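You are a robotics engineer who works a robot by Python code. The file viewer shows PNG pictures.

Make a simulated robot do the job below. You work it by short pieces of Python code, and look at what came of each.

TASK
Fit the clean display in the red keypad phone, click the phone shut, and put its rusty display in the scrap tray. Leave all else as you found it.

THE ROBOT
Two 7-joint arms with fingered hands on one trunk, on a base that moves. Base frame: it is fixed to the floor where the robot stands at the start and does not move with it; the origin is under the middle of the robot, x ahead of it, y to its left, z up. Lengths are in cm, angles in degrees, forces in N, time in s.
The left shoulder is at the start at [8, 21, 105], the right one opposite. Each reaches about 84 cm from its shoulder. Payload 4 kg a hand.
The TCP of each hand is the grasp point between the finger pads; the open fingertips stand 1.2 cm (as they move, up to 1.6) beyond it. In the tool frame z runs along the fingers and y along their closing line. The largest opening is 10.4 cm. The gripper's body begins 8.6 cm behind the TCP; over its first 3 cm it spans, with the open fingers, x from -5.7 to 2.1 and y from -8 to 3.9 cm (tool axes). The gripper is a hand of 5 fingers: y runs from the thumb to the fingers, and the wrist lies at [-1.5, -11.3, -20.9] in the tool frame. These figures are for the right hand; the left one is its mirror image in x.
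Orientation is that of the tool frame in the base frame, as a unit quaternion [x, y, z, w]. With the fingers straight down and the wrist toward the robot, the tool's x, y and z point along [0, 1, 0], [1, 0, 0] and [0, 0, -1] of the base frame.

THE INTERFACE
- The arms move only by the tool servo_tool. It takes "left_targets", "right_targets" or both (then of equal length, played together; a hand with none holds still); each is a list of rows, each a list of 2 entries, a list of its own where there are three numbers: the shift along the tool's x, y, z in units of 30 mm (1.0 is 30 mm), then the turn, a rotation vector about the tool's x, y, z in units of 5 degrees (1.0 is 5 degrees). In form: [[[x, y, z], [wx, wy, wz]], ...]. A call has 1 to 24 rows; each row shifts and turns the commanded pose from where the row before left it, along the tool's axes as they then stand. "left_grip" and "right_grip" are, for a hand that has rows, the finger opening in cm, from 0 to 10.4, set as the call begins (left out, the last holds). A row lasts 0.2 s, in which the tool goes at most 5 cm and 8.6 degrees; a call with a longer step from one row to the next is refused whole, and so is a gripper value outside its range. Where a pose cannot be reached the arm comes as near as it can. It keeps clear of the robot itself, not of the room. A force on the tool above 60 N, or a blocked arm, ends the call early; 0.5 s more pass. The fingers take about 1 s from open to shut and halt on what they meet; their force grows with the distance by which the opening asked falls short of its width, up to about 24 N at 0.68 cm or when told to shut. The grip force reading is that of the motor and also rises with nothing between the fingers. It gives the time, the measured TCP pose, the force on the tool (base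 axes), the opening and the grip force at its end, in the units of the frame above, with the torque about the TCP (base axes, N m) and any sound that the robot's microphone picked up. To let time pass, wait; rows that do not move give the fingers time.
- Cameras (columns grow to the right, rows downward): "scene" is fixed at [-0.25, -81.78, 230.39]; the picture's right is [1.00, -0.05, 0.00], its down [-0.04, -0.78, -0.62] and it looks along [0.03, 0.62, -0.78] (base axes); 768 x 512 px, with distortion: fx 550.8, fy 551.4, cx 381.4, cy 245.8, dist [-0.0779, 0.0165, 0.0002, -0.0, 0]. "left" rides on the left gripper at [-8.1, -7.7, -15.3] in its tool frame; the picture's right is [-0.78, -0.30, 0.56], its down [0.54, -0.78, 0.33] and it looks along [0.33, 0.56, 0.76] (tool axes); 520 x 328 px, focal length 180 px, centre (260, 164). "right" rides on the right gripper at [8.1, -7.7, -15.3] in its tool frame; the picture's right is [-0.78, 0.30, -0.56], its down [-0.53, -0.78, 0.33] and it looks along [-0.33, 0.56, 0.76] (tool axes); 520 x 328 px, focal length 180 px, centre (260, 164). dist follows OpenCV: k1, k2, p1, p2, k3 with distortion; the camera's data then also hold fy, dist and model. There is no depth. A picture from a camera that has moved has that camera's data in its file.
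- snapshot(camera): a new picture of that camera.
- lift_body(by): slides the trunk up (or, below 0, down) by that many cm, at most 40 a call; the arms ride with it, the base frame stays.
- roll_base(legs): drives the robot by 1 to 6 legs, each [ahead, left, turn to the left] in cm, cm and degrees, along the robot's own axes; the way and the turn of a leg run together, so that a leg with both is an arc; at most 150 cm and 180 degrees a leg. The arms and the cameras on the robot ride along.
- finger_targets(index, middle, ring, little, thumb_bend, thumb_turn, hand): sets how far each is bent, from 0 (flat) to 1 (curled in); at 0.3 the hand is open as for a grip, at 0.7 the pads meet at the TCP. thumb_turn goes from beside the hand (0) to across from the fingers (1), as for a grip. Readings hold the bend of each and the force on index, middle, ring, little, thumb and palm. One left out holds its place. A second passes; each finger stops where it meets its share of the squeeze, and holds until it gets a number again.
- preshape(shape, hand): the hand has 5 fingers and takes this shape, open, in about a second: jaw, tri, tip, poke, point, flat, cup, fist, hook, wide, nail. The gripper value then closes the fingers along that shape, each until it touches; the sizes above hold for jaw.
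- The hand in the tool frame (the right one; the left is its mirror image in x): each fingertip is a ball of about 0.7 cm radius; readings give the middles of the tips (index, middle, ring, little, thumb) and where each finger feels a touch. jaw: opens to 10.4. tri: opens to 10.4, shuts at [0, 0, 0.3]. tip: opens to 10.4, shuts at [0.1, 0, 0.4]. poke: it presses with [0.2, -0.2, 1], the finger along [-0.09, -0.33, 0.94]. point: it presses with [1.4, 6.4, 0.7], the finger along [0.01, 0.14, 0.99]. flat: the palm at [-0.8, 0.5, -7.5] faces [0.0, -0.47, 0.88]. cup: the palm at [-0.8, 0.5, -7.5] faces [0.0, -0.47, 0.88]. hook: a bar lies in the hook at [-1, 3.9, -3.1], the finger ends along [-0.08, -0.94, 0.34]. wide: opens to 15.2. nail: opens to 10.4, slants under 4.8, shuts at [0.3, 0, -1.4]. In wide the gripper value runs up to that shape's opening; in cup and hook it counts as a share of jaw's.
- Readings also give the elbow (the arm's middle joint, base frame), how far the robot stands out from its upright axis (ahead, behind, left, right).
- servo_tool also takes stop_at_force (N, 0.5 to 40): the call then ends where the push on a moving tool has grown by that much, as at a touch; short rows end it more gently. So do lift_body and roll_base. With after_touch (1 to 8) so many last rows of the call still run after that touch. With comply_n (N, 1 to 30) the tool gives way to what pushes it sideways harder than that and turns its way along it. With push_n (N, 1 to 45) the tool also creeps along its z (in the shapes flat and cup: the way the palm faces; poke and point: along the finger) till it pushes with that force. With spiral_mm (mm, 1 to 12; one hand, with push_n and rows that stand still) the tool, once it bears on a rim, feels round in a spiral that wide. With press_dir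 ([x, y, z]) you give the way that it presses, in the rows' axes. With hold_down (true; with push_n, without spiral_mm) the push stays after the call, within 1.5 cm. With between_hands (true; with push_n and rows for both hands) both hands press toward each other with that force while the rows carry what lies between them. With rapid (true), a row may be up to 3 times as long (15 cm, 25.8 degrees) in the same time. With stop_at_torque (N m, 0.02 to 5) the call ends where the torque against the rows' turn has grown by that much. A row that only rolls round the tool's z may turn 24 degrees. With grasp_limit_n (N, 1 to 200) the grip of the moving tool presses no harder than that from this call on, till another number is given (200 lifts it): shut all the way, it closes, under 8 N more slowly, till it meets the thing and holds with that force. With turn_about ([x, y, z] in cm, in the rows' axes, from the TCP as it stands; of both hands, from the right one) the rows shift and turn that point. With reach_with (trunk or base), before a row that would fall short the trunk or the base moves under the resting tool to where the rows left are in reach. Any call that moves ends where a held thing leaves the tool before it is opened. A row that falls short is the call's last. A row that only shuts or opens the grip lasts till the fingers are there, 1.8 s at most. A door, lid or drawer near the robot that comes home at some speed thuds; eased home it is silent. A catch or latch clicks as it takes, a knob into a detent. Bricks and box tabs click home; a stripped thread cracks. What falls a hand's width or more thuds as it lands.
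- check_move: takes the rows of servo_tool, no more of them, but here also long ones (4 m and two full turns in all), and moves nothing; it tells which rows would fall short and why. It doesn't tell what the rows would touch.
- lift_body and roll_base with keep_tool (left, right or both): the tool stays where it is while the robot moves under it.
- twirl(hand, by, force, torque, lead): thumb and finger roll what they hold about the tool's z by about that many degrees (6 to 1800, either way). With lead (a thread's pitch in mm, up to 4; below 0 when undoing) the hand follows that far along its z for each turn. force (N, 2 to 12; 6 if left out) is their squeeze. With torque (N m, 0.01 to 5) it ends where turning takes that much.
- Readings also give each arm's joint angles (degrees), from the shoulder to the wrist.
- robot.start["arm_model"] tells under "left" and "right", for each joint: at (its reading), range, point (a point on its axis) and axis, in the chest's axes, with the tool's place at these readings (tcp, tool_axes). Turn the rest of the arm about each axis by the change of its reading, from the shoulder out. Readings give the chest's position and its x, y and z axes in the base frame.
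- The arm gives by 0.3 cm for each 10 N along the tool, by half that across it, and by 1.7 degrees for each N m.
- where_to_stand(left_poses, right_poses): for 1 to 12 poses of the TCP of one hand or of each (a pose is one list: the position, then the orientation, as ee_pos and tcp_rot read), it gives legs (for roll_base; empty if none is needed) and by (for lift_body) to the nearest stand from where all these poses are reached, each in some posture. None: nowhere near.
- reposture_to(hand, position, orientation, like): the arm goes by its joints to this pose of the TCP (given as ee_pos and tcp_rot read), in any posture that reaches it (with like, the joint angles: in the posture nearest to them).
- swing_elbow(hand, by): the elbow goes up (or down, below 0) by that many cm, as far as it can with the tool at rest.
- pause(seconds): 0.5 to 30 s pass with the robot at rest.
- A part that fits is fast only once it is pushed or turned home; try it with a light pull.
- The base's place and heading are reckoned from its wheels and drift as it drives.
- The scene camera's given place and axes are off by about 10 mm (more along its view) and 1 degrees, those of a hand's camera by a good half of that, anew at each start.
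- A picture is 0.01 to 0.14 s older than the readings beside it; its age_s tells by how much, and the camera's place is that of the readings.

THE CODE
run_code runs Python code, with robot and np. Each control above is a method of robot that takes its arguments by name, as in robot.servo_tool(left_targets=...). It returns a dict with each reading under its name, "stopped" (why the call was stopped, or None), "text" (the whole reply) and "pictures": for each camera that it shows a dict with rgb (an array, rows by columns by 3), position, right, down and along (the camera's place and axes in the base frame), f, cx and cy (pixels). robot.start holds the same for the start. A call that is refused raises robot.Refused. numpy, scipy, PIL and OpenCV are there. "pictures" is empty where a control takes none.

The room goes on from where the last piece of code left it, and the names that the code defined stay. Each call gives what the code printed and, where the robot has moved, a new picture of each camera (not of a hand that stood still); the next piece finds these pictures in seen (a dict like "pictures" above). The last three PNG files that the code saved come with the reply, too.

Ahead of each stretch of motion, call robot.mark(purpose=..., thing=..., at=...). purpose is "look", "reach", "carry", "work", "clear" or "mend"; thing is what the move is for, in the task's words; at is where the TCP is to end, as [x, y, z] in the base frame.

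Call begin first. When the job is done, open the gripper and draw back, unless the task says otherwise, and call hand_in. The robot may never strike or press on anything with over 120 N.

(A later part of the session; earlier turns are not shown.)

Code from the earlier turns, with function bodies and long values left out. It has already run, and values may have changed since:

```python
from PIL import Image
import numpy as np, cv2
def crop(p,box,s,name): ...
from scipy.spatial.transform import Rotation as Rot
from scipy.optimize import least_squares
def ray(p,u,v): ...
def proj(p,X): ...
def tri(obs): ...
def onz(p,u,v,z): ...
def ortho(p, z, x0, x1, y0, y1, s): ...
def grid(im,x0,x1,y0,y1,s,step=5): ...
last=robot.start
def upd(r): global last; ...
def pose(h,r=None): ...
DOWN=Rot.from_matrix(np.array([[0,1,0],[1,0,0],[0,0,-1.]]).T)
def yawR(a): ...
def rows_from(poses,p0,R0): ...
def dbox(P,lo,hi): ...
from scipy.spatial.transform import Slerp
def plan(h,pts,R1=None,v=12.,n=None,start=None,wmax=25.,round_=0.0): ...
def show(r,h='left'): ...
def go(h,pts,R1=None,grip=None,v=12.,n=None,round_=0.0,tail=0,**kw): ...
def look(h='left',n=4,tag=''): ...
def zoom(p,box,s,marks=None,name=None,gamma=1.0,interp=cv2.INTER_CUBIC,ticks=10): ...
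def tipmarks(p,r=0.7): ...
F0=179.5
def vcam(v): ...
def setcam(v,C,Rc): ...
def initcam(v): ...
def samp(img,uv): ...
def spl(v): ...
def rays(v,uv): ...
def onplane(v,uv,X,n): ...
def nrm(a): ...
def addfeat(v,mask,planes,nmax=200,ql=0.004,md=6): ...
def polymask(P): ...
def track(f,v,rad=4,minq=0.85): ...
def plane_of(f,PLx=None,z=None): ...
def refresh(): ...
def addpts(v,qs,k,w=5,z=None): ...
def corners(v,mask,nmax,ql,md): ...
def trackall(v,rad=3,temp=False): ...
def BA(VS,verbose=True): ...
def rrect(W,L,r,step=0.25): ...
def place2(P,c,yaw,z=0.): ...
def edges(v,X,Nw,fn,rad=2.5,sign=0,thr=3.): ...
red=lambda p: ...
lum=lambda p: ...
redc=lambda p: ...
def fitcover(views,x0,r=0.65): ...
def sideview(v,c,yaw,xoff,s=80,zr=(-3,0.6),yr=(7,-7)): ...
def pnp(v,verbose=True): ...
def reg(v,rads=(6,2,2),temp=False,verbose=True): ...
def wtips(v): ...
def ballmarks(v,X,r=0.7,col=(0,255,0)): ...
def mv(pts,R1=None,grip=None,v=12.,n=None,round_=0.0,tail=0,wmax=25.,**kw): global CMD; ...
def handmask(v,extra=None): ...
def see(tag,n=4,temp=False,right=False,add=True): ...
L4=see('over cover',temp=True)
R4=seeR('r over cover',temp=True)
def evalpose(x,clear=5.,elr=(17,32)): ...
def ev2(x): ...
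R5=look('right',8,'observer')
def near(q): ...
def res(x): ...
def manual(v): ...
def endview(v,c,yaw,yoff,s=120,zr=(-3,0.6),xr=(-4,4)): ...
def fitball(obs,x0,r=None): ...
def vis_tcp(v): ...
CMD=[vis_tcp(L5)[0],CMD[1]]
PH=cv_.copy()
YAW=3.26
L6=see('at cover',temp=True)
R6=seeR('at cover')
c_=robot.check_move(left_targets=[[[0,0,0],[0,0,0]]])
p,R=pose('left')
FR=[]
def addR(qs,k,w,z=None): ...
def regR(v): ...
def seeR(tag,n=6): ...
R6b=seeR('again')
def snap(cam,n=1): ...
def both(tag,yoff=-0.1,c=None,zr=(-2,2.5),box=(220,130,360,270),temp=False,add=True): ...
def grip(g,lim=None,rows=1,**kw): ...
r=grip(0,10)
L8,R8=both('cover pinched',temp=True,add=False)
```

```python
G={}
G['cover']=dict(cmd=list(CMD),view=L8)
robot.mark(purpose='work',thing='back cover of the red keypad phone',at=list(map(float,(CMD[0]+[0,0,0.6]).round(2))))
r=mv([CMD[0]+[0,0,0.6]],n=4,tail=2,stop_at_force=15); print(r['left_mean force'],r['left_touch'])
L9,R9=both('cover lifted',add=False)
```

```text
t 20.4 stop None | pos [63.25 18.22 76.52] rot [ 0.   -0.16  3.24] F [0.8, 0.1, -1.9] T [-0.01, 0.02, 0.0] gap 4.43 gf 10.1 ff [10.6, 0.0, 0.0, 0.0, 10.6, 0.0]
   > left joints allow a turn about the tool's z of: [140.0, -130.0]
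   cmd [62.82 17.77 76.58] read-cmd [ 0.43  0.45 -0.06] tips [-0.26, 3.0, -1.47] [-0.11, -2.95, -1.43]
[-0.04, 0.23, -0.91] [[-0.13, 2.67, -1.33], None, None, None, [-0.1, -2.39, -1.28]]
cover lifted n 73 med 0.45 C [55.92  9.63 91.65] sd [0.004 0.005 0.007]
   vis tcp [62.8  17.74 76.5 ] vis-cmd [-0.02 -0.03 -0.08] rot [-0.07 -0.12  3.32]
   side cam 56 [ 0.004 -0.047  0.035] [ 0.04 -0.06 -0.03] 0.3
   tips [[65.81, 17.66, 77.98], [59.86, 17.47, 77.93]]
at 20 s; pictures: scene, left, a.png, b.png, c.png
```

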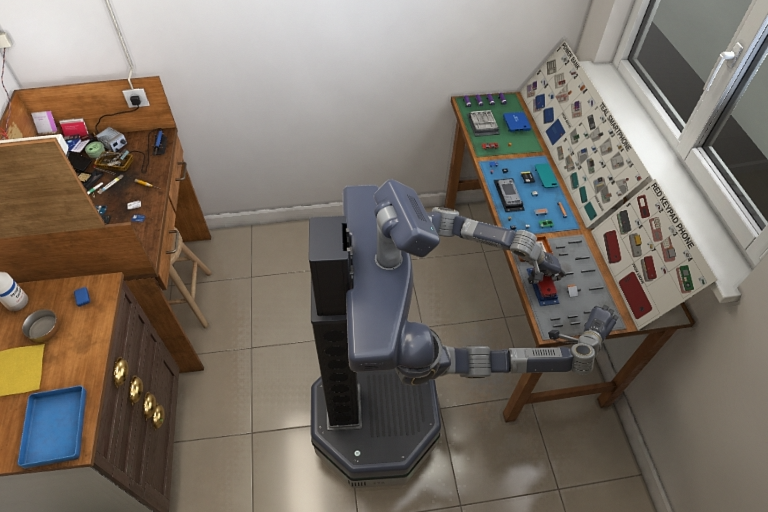

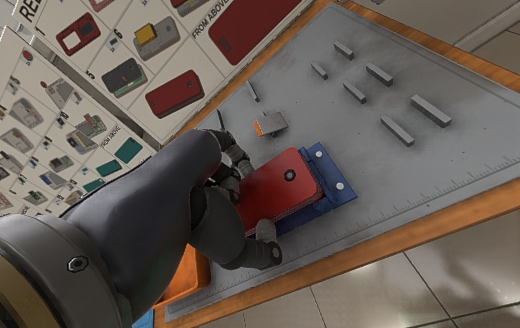

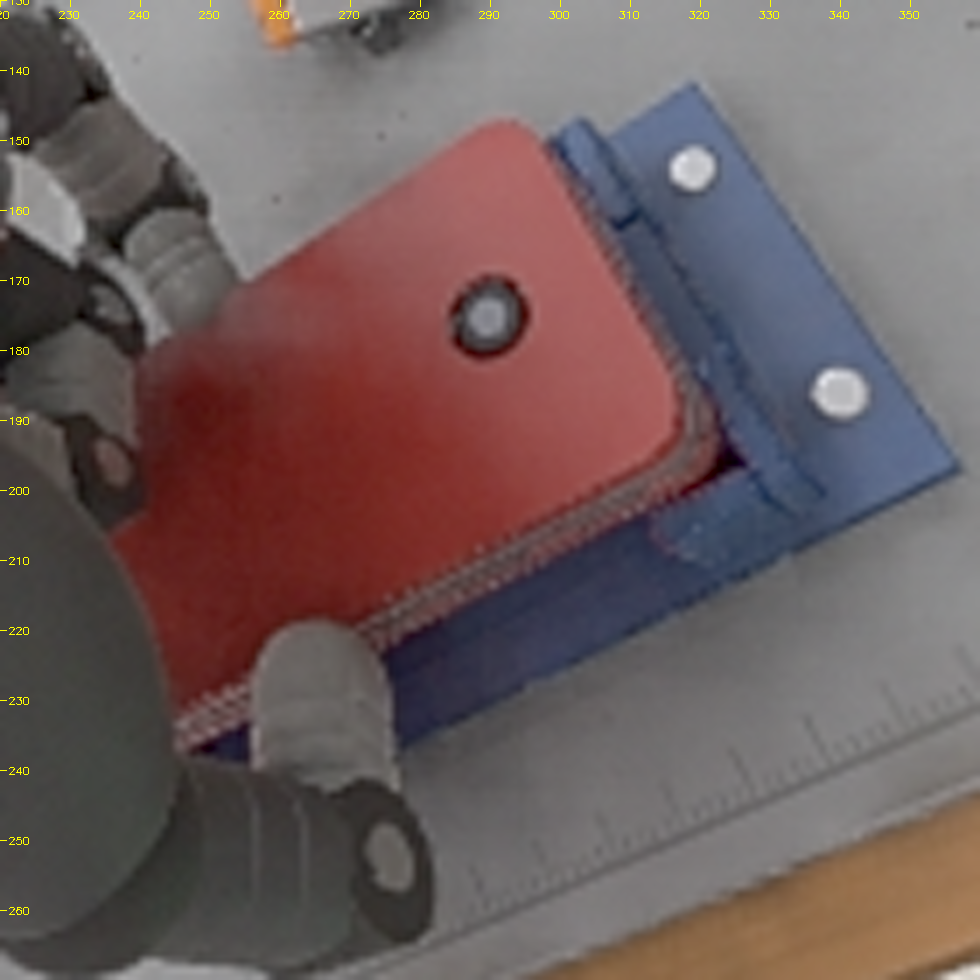

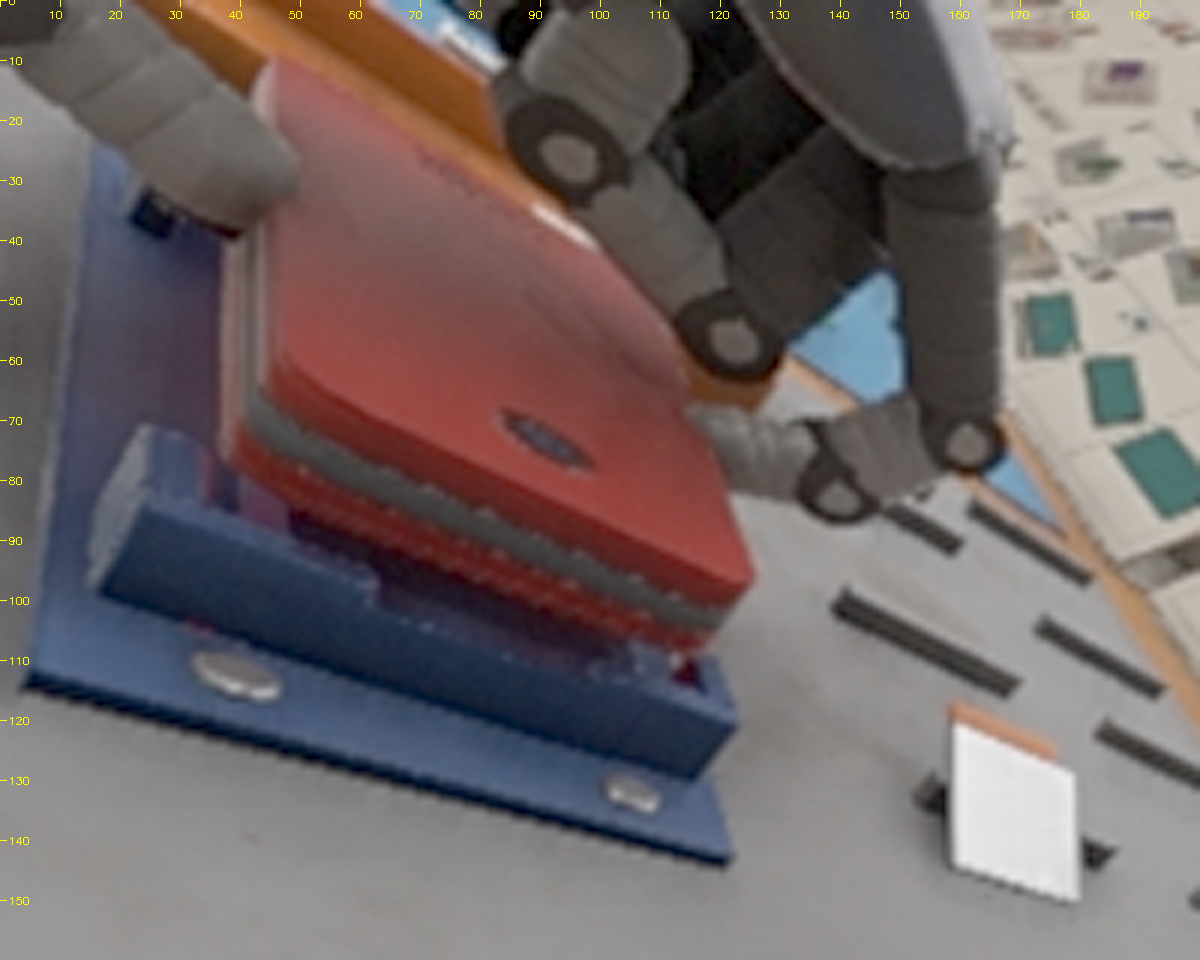

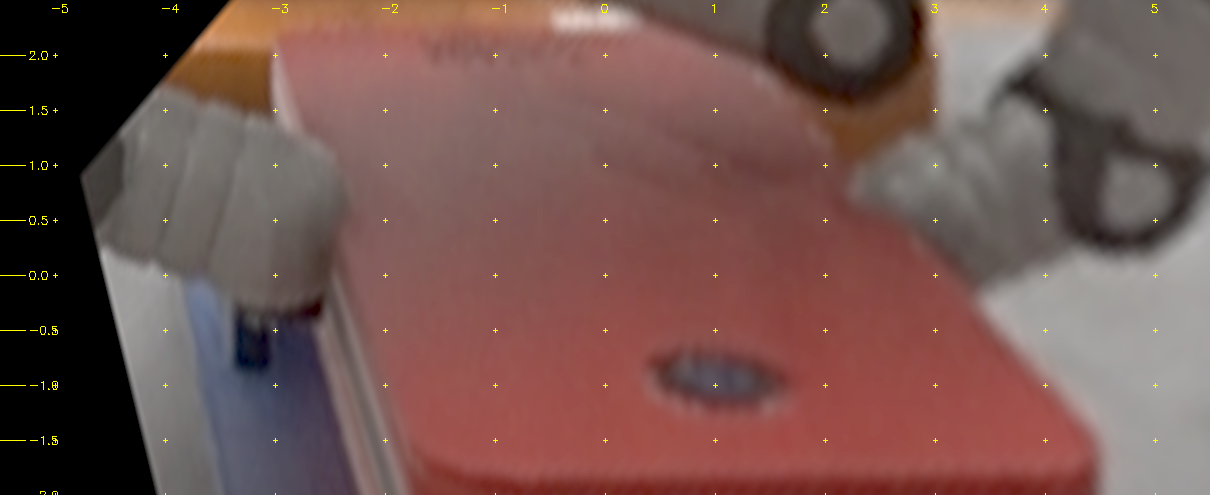

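```python
def totool(v,X):
    p,R=vis_tcp(v); return R.inv().apply(np.array(X)-p).round(2)
for n_,a,b in [('mid PIP',(235,174),(122,57)),('mid DIP',(236.5,196),(94.5,26))]:
    X,e=tri([(L9,)+a,(R9,)+b]); print(n_,totool(L9,X),e)
for n_,a,b in [('mid PIP',(234.5,171.5),(123.5,65)),('mid DIP',(238,195),(93.5,39.5)),('idx DIP',(247,158),(137,87.3))]:
    X,e=tri([(L8,)+a,(R8,)+b]); print(n_,totool(L8,X),e)
print(last['left_fingertips'])
# camera housing corners seen from the earlier right view
for q in [(112.5,122),(75.5,136.5),(86,81),(36,93),(66,107.5)]:
    o,d=ray(R4,*q); t=(L4['C']-o)@d; print(q,totool(L4,o+d*t))
def leanR(th,yaw=0.): return Rot.from_euler('z',YAW+yaw,degrees=True)*Rot.from_euler('x',-th,degrees=True)*DOWN   # th>0: the hand leans toward +y
def phone_pt(x,y,z): return PH[:3]+Rot.from_euler('z',YAW,degrees=True).apply([x,y,z])
rdoff=np.array([0.5,0.46,0])
for thL,thR,yl,yr in [(33,-45,-1.2,-3.0),(33,-45,0,-3.0),(33,-45,2,-3.0),(20,-45,0,-3),(0,-45,0,-3)]:
    RL,RR=leanR(thL),leanR(thR)
    pl=phone_pt(0,yl,-0.2)-RL.apply([0,0,0.3]); pr=phone_pt(0,yr,-1.4)-RR.apply([0,0,0.3])+rdoff
    rl=plan('left',[pl+[0,0,3],pl],RL,n=8,start=tuple(CMD)); rr=plan('right',[pr+[0,-6,6],pr],RR,n=8)
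    print(thL,thR,yl,yr,RL.apply([0,0,-1]).round(2),robot.check_move(left_targets=rl,right_targets=rr)['text'][:700],'\n')
```

```text
mid PIP [ 0.39  2.4  -3.04] [0.03, 0.03]
mid DIP [ 0.1  -0.4  -4.13] [0.01, 0.01]
mid PIP [ 0.43  2.82 -2.96] [0.01, 0.01]
mid DIP [ 0.32 -0.04 -3.57] [0.03, 0.03]
idx DIP [-0.73  4.41 -1.82] [0.13, 0.13]
[[-0.26, 3.0, -1.47], [0.89, -0.27, -5.82], [2.53, -0.43, -6.56], [3.73, -0.46, -7.15], [-0.11, -2.95, -1.43]]
(112.5, 122) [ -9.18  -7.49 -14.57]
(75.5, 136.5) [ -8.13  -9.56 -14.29]
(86, 81) [ -6.98  -6.39 -16.07]
(36, 93) [ -5.8   -8.62 -15.78]
(66, 107.5) [ -6.95  -8.33 -15.12]
33 -45 -1.2 -3.0 [-0.03  0.54  0.84] every row is in reach
left fingertips at the last pose, as now bent (base frame): [[66.3, 18.1, 78.8], [62.9, 21.2, 81.8], [62.7, 23.0, 81.7], [62.5, 24.2, 81.4], [60.3, 17.8, 78.7]]
right fingertips at the last pose, as now bent (base frame): [[64.8, 15.8, 76.3], [64.9, 14.6, 75.1], [65.1, 13.2, 74.3], [65.4, 11.3, 74.1], [61.9, 15.1, 76.0]] 

33 -45 0 -3.0 [-0.03  0.54  0.84] every row is in reach
left fingertips at the last pose, as now bent (base frame): [[66.3, 19.3, 78.8], [62.8, 22.4, 81.9], [62.6, 24.2, 81.7], [62.4, 25.4, 81.4], [60.3, 19.0, 78.7]]
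right fingertips at the last pose, as now bent (base frame): [[64.8, 15.8, 76.3], [64.9, 14.6, 75.1], [65.1, 13.2, 74.3], [65.4, 11.3, 74.1], [61.9, 15.1, 76.0]] 

33 -45 2 -3.0 [-0.03  0.54  0.84] every row is in reach
left fingertips at the last pose, as now bent (base frame): [[66.2, 21.3, 78.8], [62.7, 24.4, 81.9], [62.5, 26.2, 81.7], [62.3, 27.4, 81.4], [60.2, 21.0, 78.7]]
right fingertips at the last pose, as now bent (base frame): [[64.8, 15.8, 76.3], [64.9, 14.6, 75.1], [65.1, 13.2, 74.3], [65.4, 11.3, 74.1], [61.9, 15.1, 76.0]] 

20 -45 0 -3 [-0.02  0.34  0.94] every row is in reach
left fingertips at the last pose, as now bent (base frame): [[66.3, 18.9, 78.9], [62.9, 21.2, 82.7], [62.7, 23.0, 82.9], [62.5, 24.3, 82.9], [60.3, 18.7, 78.9]]
right fingertips at the last pose, as now bent (base frame): [[64.8, 15.8, 76.3], [64.9, 14.6, 75.1], [65.1, 13.2, 74.3], [65.4, 11.3, 74.1], [61.9, 15.1, 76.0]] 

0 -45 0 -3 [0. 0. 1.] every row is in reach
left fingertips at the last pose, as now bent (base frame): [[66.3, 18.3, 78.9], [63.0, 19.2, 83.3], [62.8, 20.8, 84.1], [62.6, 22.0, 84.6], [60.3, 18.1, 78.9]]
right fingertips at the last pose, as now bent (base frame): [[64.8, 15.8, 76.3], [64.9, 14.6, 75.1], [65.1, 13.2, 74.3], [65.4, 11.3, 74.1], [61.9, 15.1, 76.0]]
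at 20 s; pictures: scene
```

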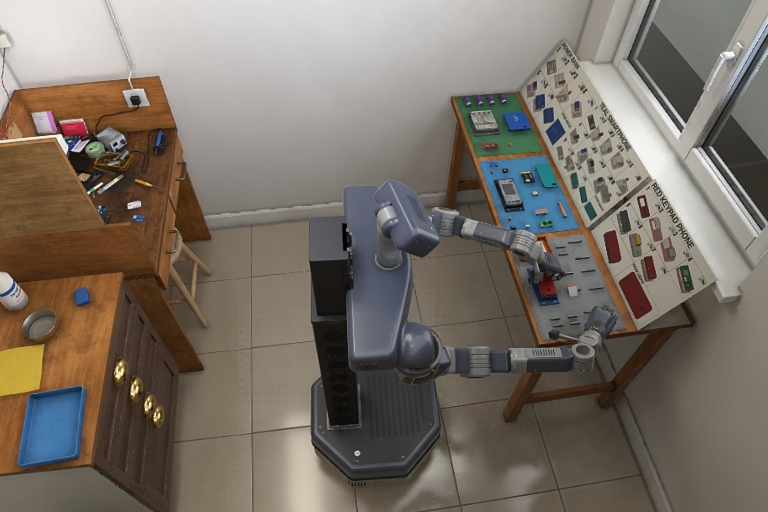

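```python
robot.mark(purpose='work',thing='back cover of the red keypad phone',at=list(map(float,(CMD[0]+[0,0,-0.35]).round(2))))
r=mv([CMD[0]+[0,0,-0.35]],n=3,tail=3,grip=0,grasp_limit_n=2.5); print(r['left_mean force'],r['left_touch'])
L10,R10=both('eased',add=False)
```

```text
t 21.9 stop None | pos [63.27 18.3  76.21] rot [ 0.   -0.16  3.24] F [-0.3, -1.0, -1.5] T [0.01, 0.0, -0.01] gap 4.46 gf 2.5 ff [4.9, 0.0, 0.1, 0.1, 4.9, 0.0]
   > left joints allow a turn about the tool's z of: [140.0, -70.0]
   cmd [62.82 17.77 76.23] read-cmd [ 0.45  0.53 -0.02] tips [-0.11, 3.12, -1.4] [-0.23, -2.95, -1.34]
[-0.01, 0.14, -0.73] [[-0.11, 2.67, -1.42], None, None, None, [-0.06, -2.38, -1.51]]
eased n 73 med 0.44 C [55.9   9.66 91.34] sd [0.004 0.005 0.007]
   vis tcp [62.77 17.77 76.19] vis-cmd [-0.05 -0.   -0.04] rot [-0.07 -0.11  3.33]
   side cam 56 [ 0.004 -0.045  0.032] [ 0.04 -0.06 -0.03] 0.34
   tips [[65.89, 17.84, 77.6], [59.84, 17.37, 77.53]]
at 22 s; pictures: scene, left, a.png, b.png, c.png
```

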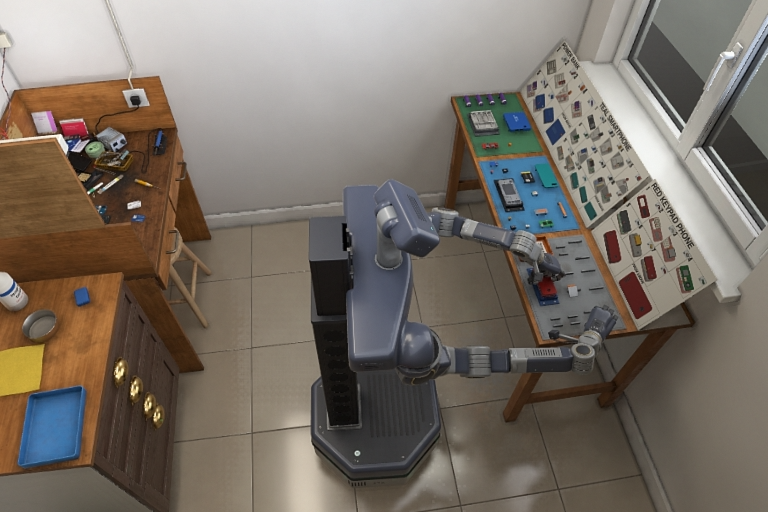

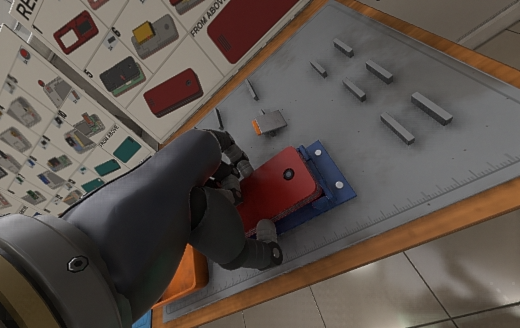

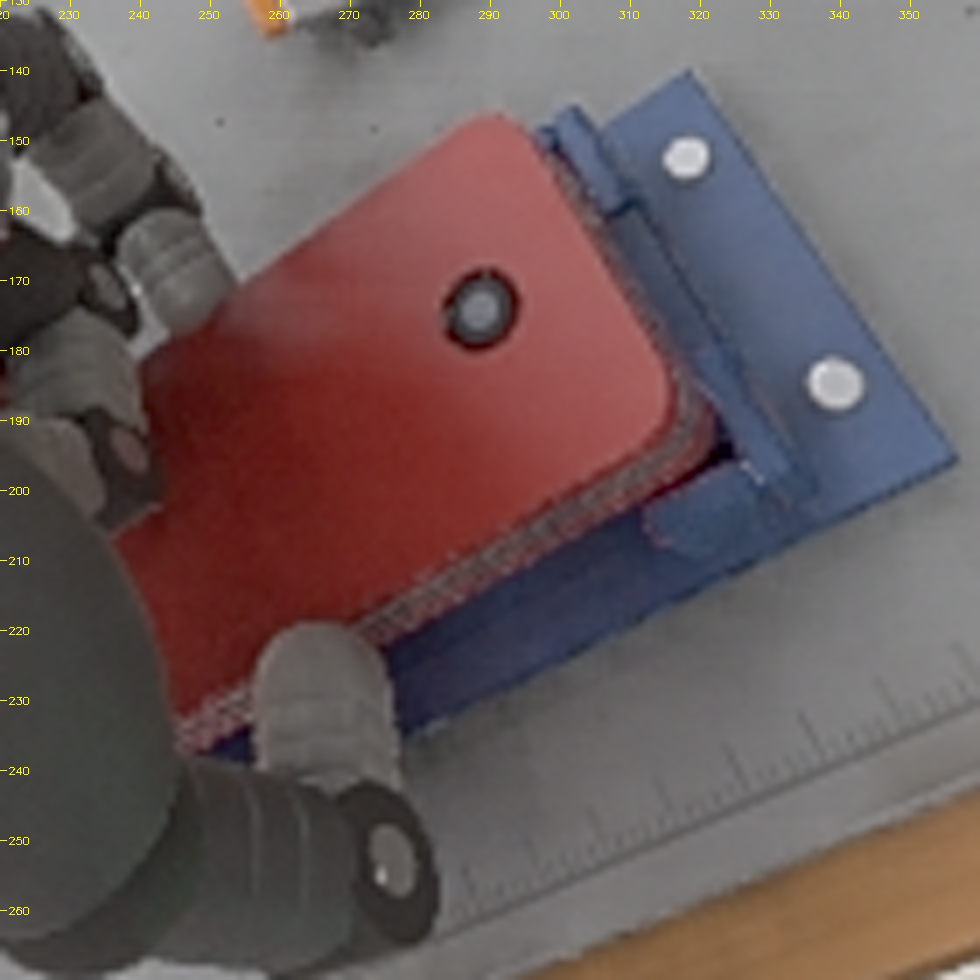

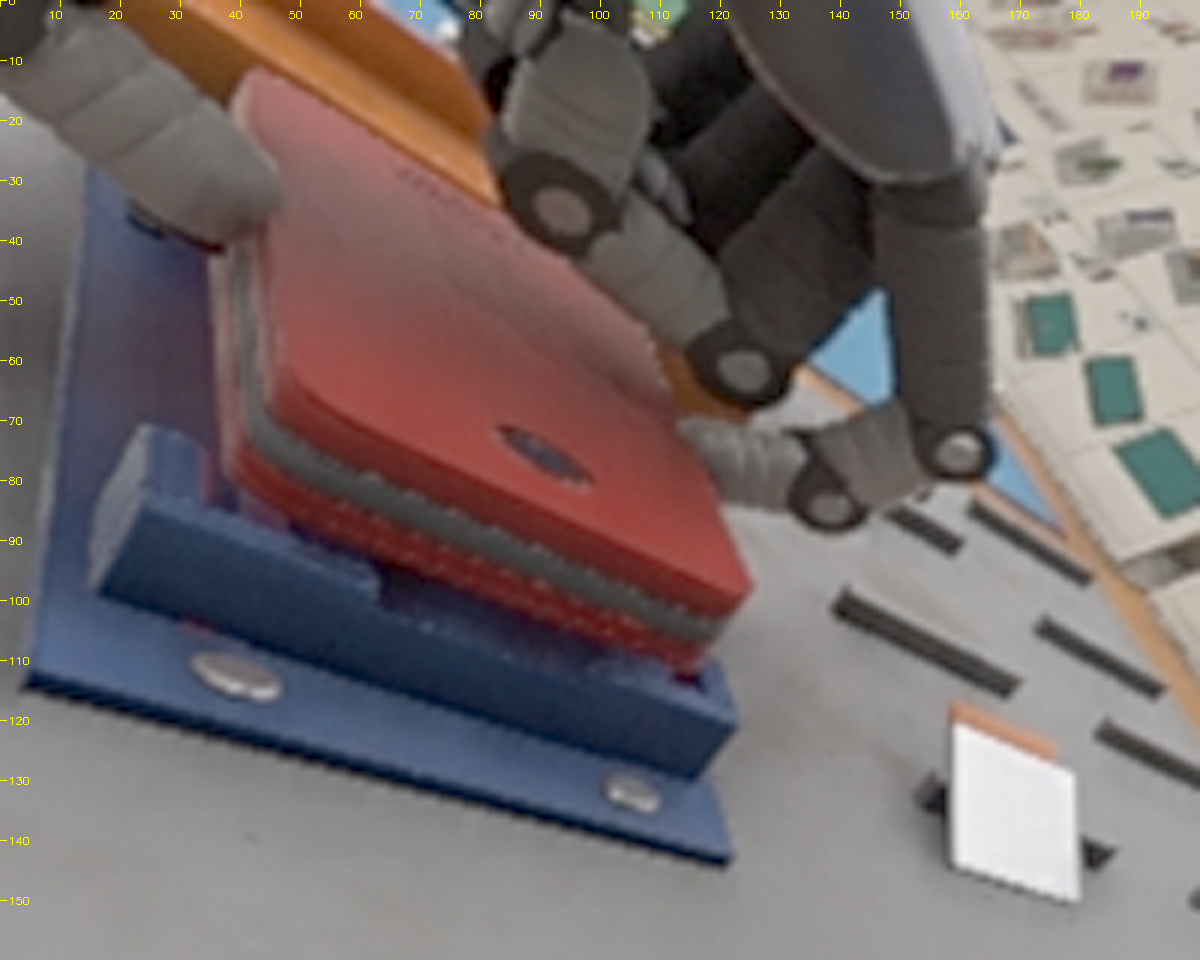

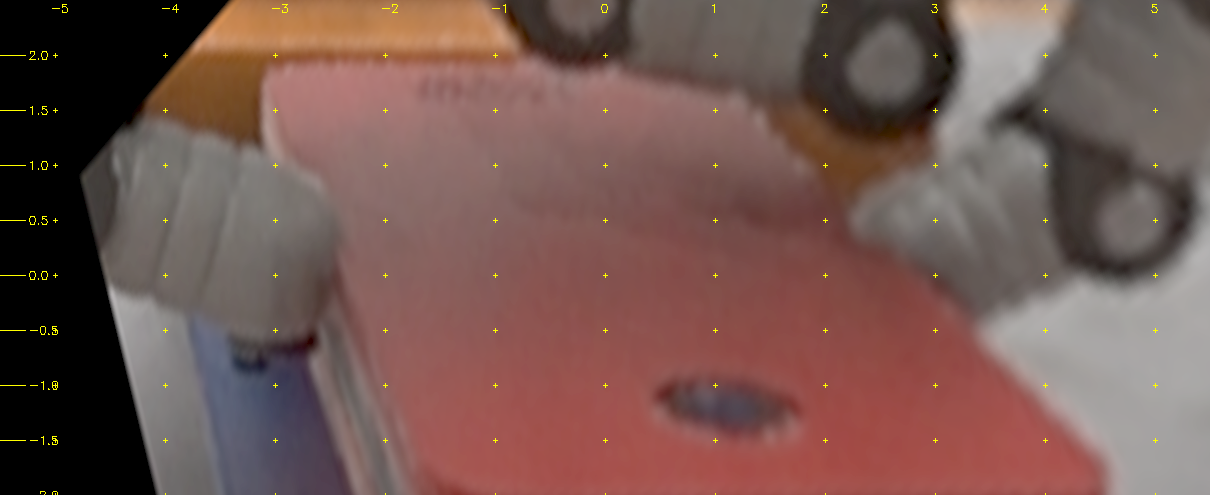

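```python
robot.mark(purpose='carry',thing='red keypad phone, back into its holder',at=list(map(float,(CMD[0]+[0,0,-0.3]).round(2))))
r=mv([CMD[0]+[0,0,-0.3]],n=3,tail=2); print(r['left_mean force'],r['left_touch'])
L11,R11=both('reseated',add=False)
print(fitcover([L11,R11],PH),PH)
```

```text
t 23.0 stop None | pos [63.26 18.3  75.91] rot [ 0.   -0.16  3.24] F [0.5, 0.1, -1.2] T [0.03, -0.02, -0.01] gap 4.46 gf 1.9 ff [5.1, 0.0, 0.0, 0.0, 5.2, 0.1]
   > left joints allow a turn about the tool's z of: [130.0, -70.0]
   cmd [62.82 17.77 75.93] read-cmd [ 0.44  0.53 -0.02] tips [-0.11, 3.12, -1.4] [-0.11, -3.02, -1.48]
[0.21, 0.76, -0.59] [[-0.12, 2.66, -1.29], None, None, None, [-0.1, -2.42, -1.47]]
reseated n 72 med 0.47 C [55.98  9.66 91.03] sd [0.004 0.005 0.007]
   vis tcp [62.85 17.77 75.88] vis-cmd [ 0.03 -0.   -0.05] rot [-0.07 -0.12  3.32]
   side cam 57 [ 0.002 -0.044  0.033] [ 0.04 -0.06 -0.04] 0.37
   tips [[65.97, 17.85, 77.29], [59.84, 17.49, 77.36]]
[62.82 17.61 77.54  3.84  4.98 10.83] med 0.16 74
[62.81571478 17.6057949  77.53819204  3.83765094  4.97715137 10.83398856] [62.81622182 17.77125503 77.432349    3.25620247  4.97961835 11.19607143]
at 23 s; pictures: scene, left, a.png, b.png, c.png
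```

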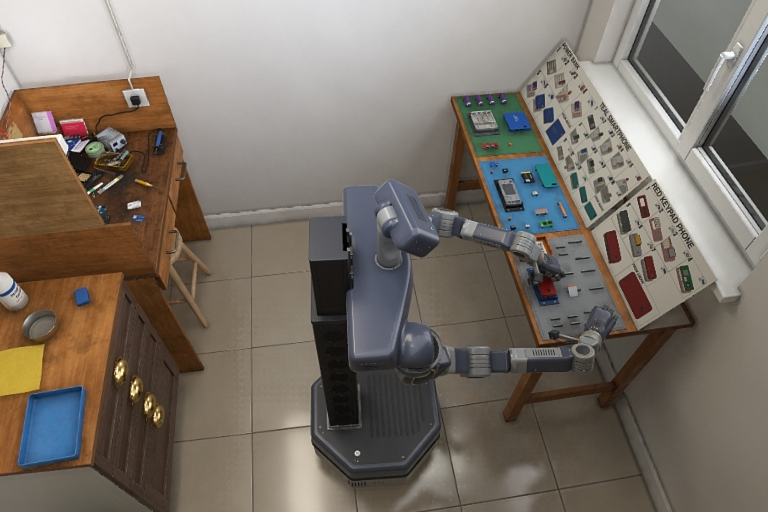

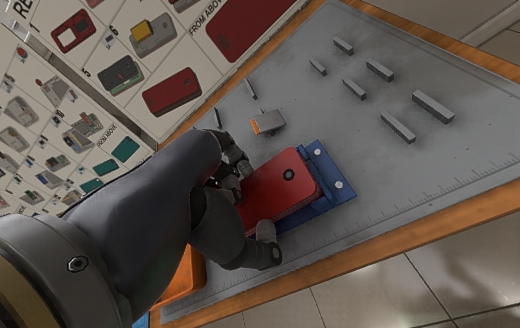

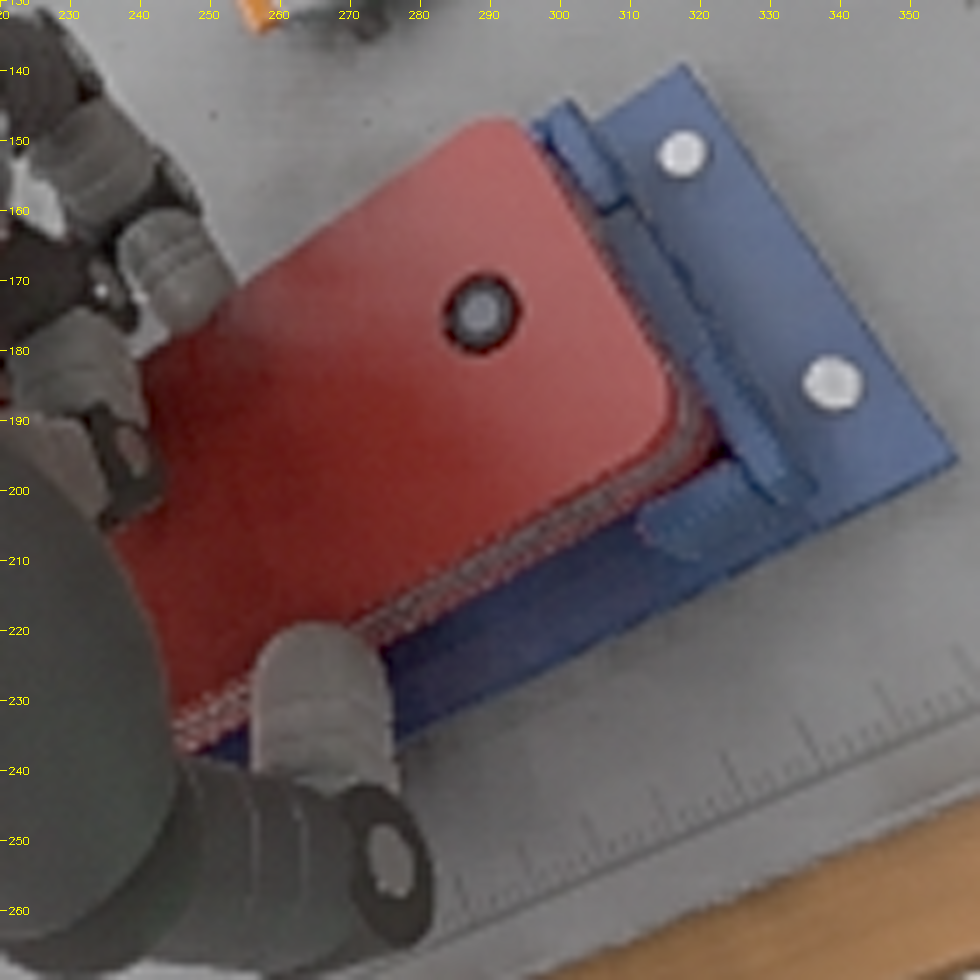

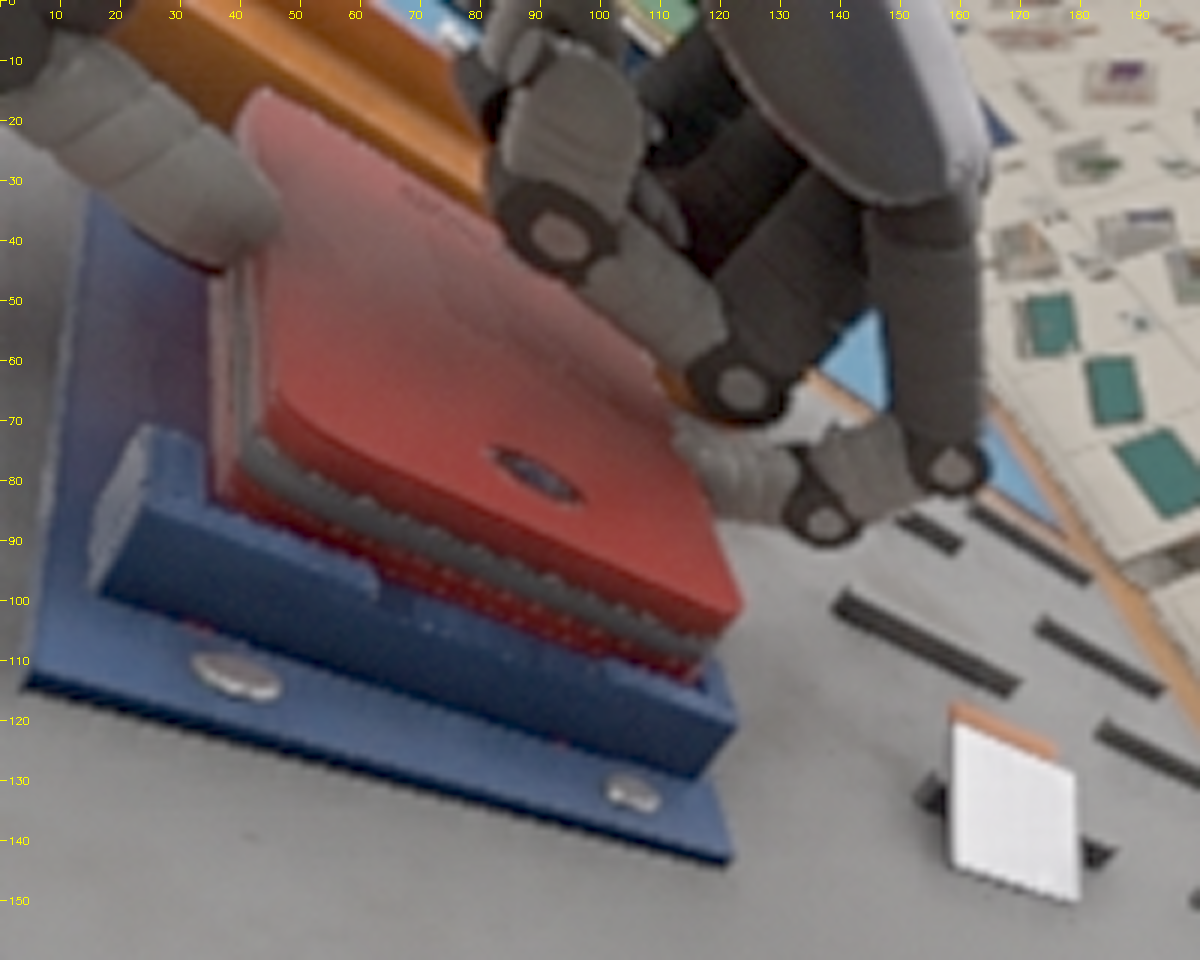

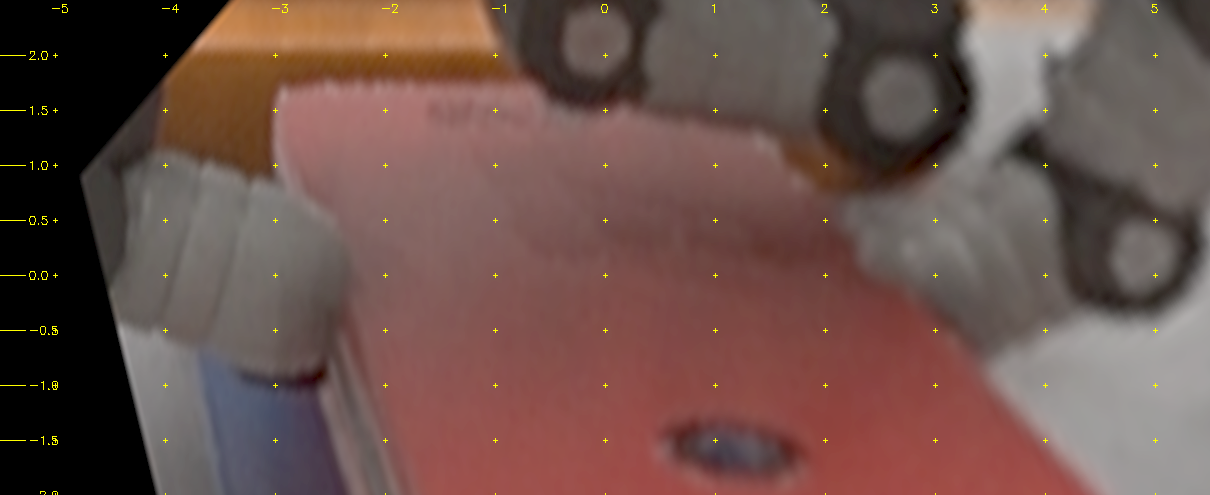

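```python
robot.mark(purpose='clear',thing='red keypad phone',at=list(map(float,CMD[0].round(2))))
r=upd(robot.preshape(shape='tip',hand='left')); show(r); print(r['left_fingertips'],r['left_bend'])
L12,R12=both('tip open',add=False,box=(200,120,370,290))
def fitcover2(views,x0,r=0.65,free=(0,1,2,3),verbose=True):
    x=np.array(x0,float);free=list(free)
    for rad in (3,2,1.5):
        E=[];P,N=rrect(x[4],x[5],r)
        for v in views:
            X=place2(P,x[:3],x[3]);Nw=place2(N,np.zeros(3),x[3]); facing=((v['position']-X)*Nw).sum(1)>0
            a=edges(v,X,Nw,red,rad,-1);b=edges(v,X,Nw,redc,rad,-1)
            E.append((v,np.where(facing[:,None],b[0],a[0]),a[1],np.where(facing,b[2],a[2])))
        def res(q):
            y=x.copy();y[free]=q
            X=place2(P,y[:3],y[3]); return np.concatenate([((proj(v,X)-e)*n).sum(1)[ok] for v,e,n,ok in E])
        s=least_squares(res,x[free],loss='cauchy',f_scale=0.2);x[free]=s.x
    if verbose: print('   cover',x.round(2),'med',np.median(np.abs(s.fun)).round(2),len(s.fun))
    return x
PH1=fitcover2([L12,R12],PH)
```

```text
t 23.9 stop None | pos [63.25 18.29 75.94] rot [ 0.   -0.16  3.24] F [-0.6, -0.5, 0.6] T [-0.02, 0.04, -0.02] gap 9.1 gf 0.1 ff [0.1, 0.1, 0.0, 0.0, 0.1, 0.0]
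[[-0.01, 5.83, 0.18], [0.86, -0.29, -4.7], [2.41, -0.64, -5.61], [3.57, -0.83, -6.31], [-0.07, -5.81, 0.12]] [0.32, 0.93, 0.96, 0.97, 0.34, 0.98]
tip open n 74 med 0.46 C [55.97  9.65 91.05] sd [0.004 0.005 0.008]
   vis tcp [62.85 17.77 75.91] vis-cmd [ 0.03 -0.01 -0.02] rot [-0.07 -0.11  3.33]
   side cam 56 [-0.001 -0.046  0.033] [ 0.05 -0.06 -0.03] 0.36
   tips [[68.67, 18.1, 75.74], [57.05, 17.36, 75.78]]
   cover [62.79 17.79 77.43  4.    4.98 11.2 ] med 0.12 68
at 26 s; pictures: scene, left, a.png, b.png, c.png
```

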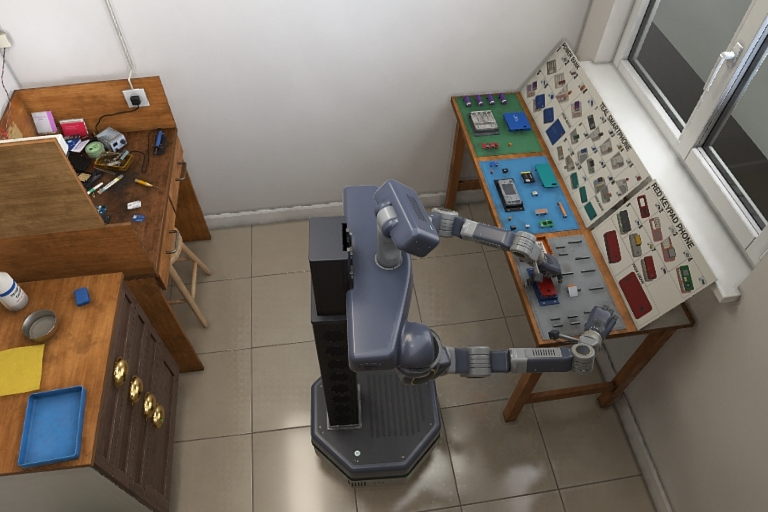

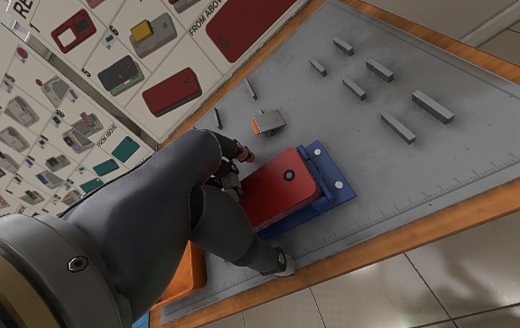

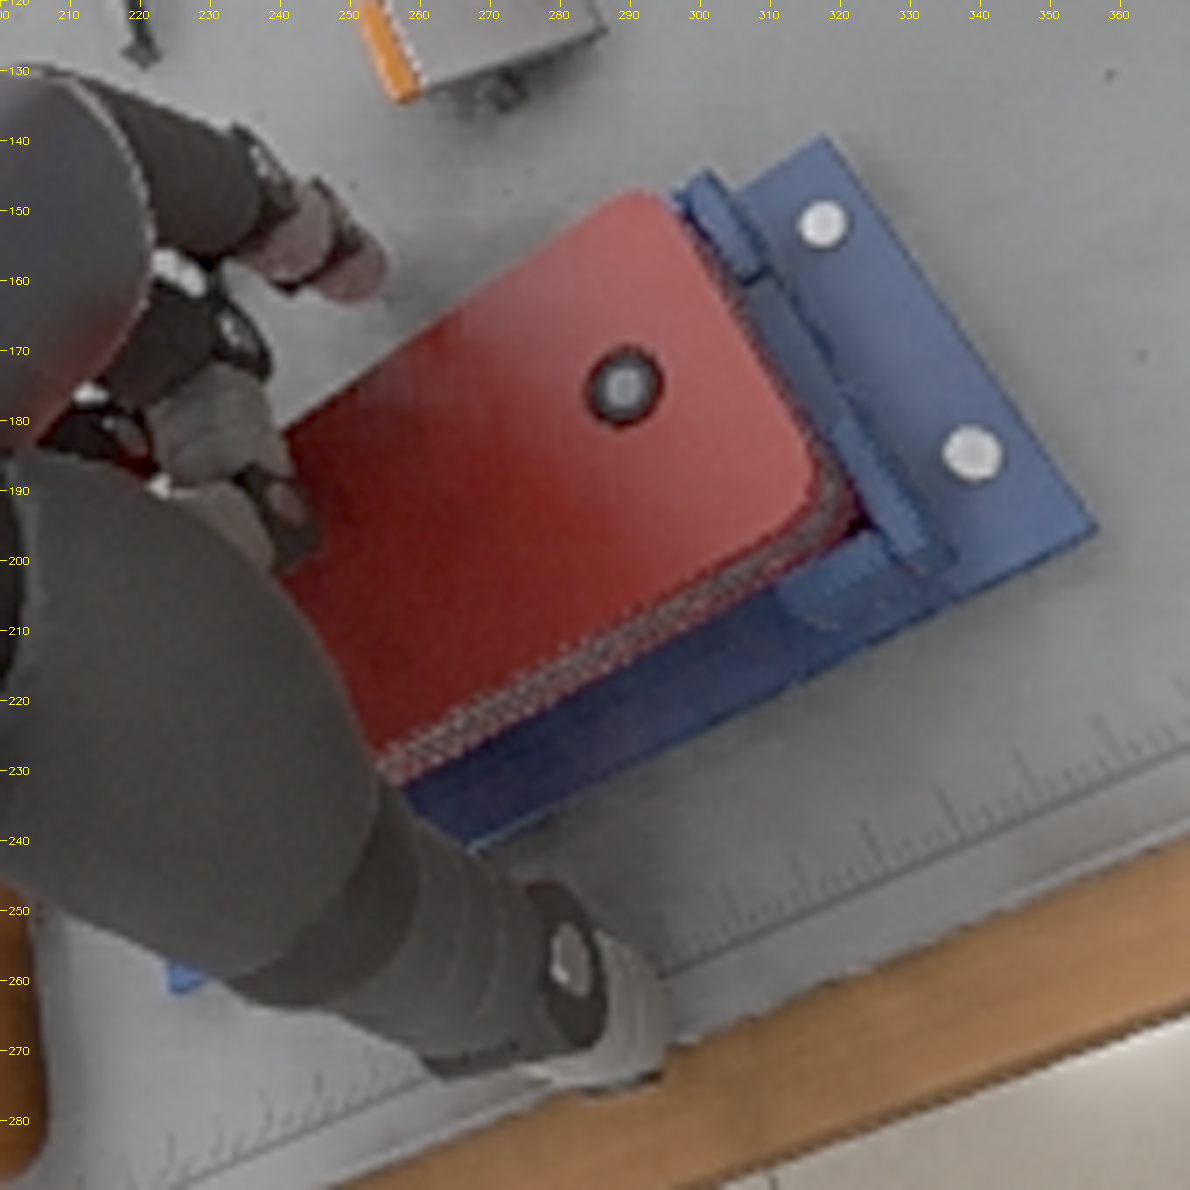

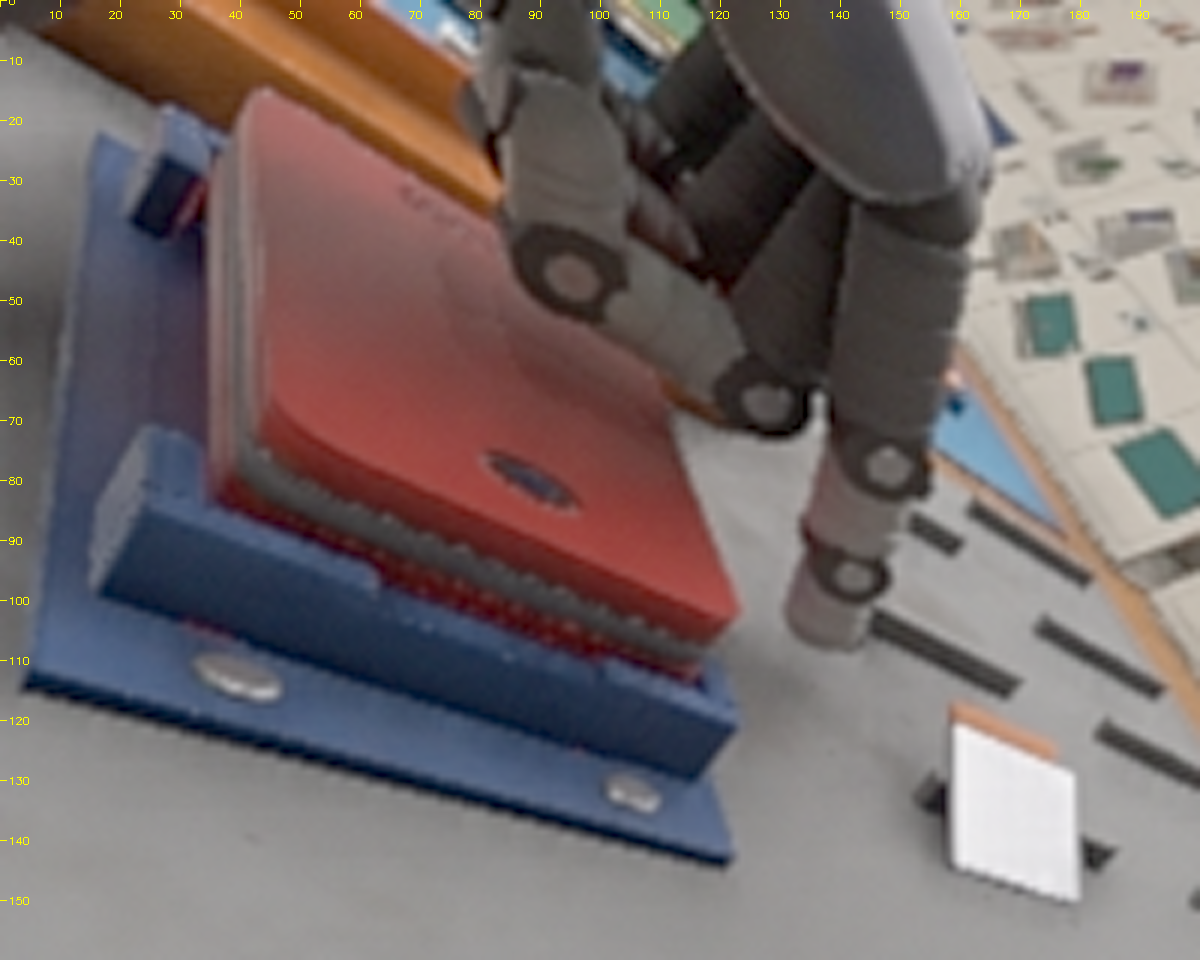

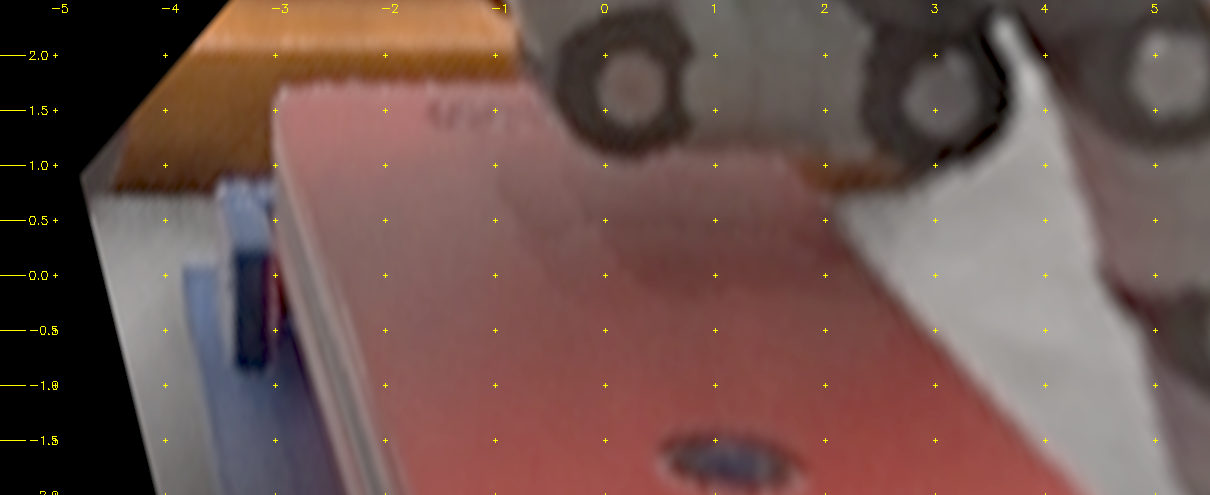

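```python
PH=PH1.copy(); YAW=3.8
RL=leanR(33,-2)
TIPMID=np.array([0,-0.03,0.3])
tgt=phone_pt(0,0.5,-0.05)-RL.apply(TIPMID)
robot.mark(purpose='reach',thing='back cover of the red keypad phone',at=list(map(float,tgt.round(2))))
p0=CMD[0].copy()
# rise first, so that the curled fingers stay off the cover while the hand leans
poses=[];n=9
for i in range(1,n+1):
    t=i/n;u=t*t*(3-2*t);uz=1-(1-t)**3
    poses.append((np.r_[p0[:2]+(tgt-p0)[:2]*u,p0[2]+(tgt[2]-p0[2])*uz],Slerp([0,1],Rot.concatenate([CMD[1],RL]))(u)))
r=upd(robot.servo_tool(left_targets=rows_from(poses,*CMD),left_grip=6.4,stop_at_force=6)); show(r); CMD=[tgt,RL]; print(r['left_fingertips'],r['left_joint angles'],r['left_elbow'])
L13,R13=both('leaned',yoff=0.5,add=True,box=(200,120,370,290),zr=(-2,3.5))
```

```text
t 28.6 stop None | pos [63.31 19.03 77.74] rot [-32.84  -0.33   1.89] F [0.3, 0.5, 0.8] T [-0.01, -0.01, 0.05] gap 6.44 gf 0.1 ff [0.0, 0.0, 0.1, 0.1, 0.1, 0.0]
   > left joints allow a turn about the tool's z of: [110.0, -140.0]
[[-0.04, 3.92, 0.37], [0.91, -0.32, -4.76], [2.54, -0.74, -5.72], [3.74, -0.72, -6.2], [0.04, -3.95, 0.37]] [51.3, 45.0, -56.9, 86.6, 57.2, -65.4, 23.9] [24.62, 38.16, 82.92]
leaned n 55 med 0.5 C [55.6  20.01 94.62] sd [0.01  0.011 0.015]
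   vis tcp [62.81 18.43 77.65] vis-cmd [ 0.03 -0.02  0.02] rot [-3.301e+01  2.000e-02  1.740e+00]
   side cam 57 [ 0.002 -0.026  0.03 ] [ 0.04 -0.05 -0.04] 0.34
   tips [[66.73, 18.31, 77.33], [58.86, 18.15, 77.35]]
at 29 s; pictures: scene, left, a.png, b.png, c.png
```

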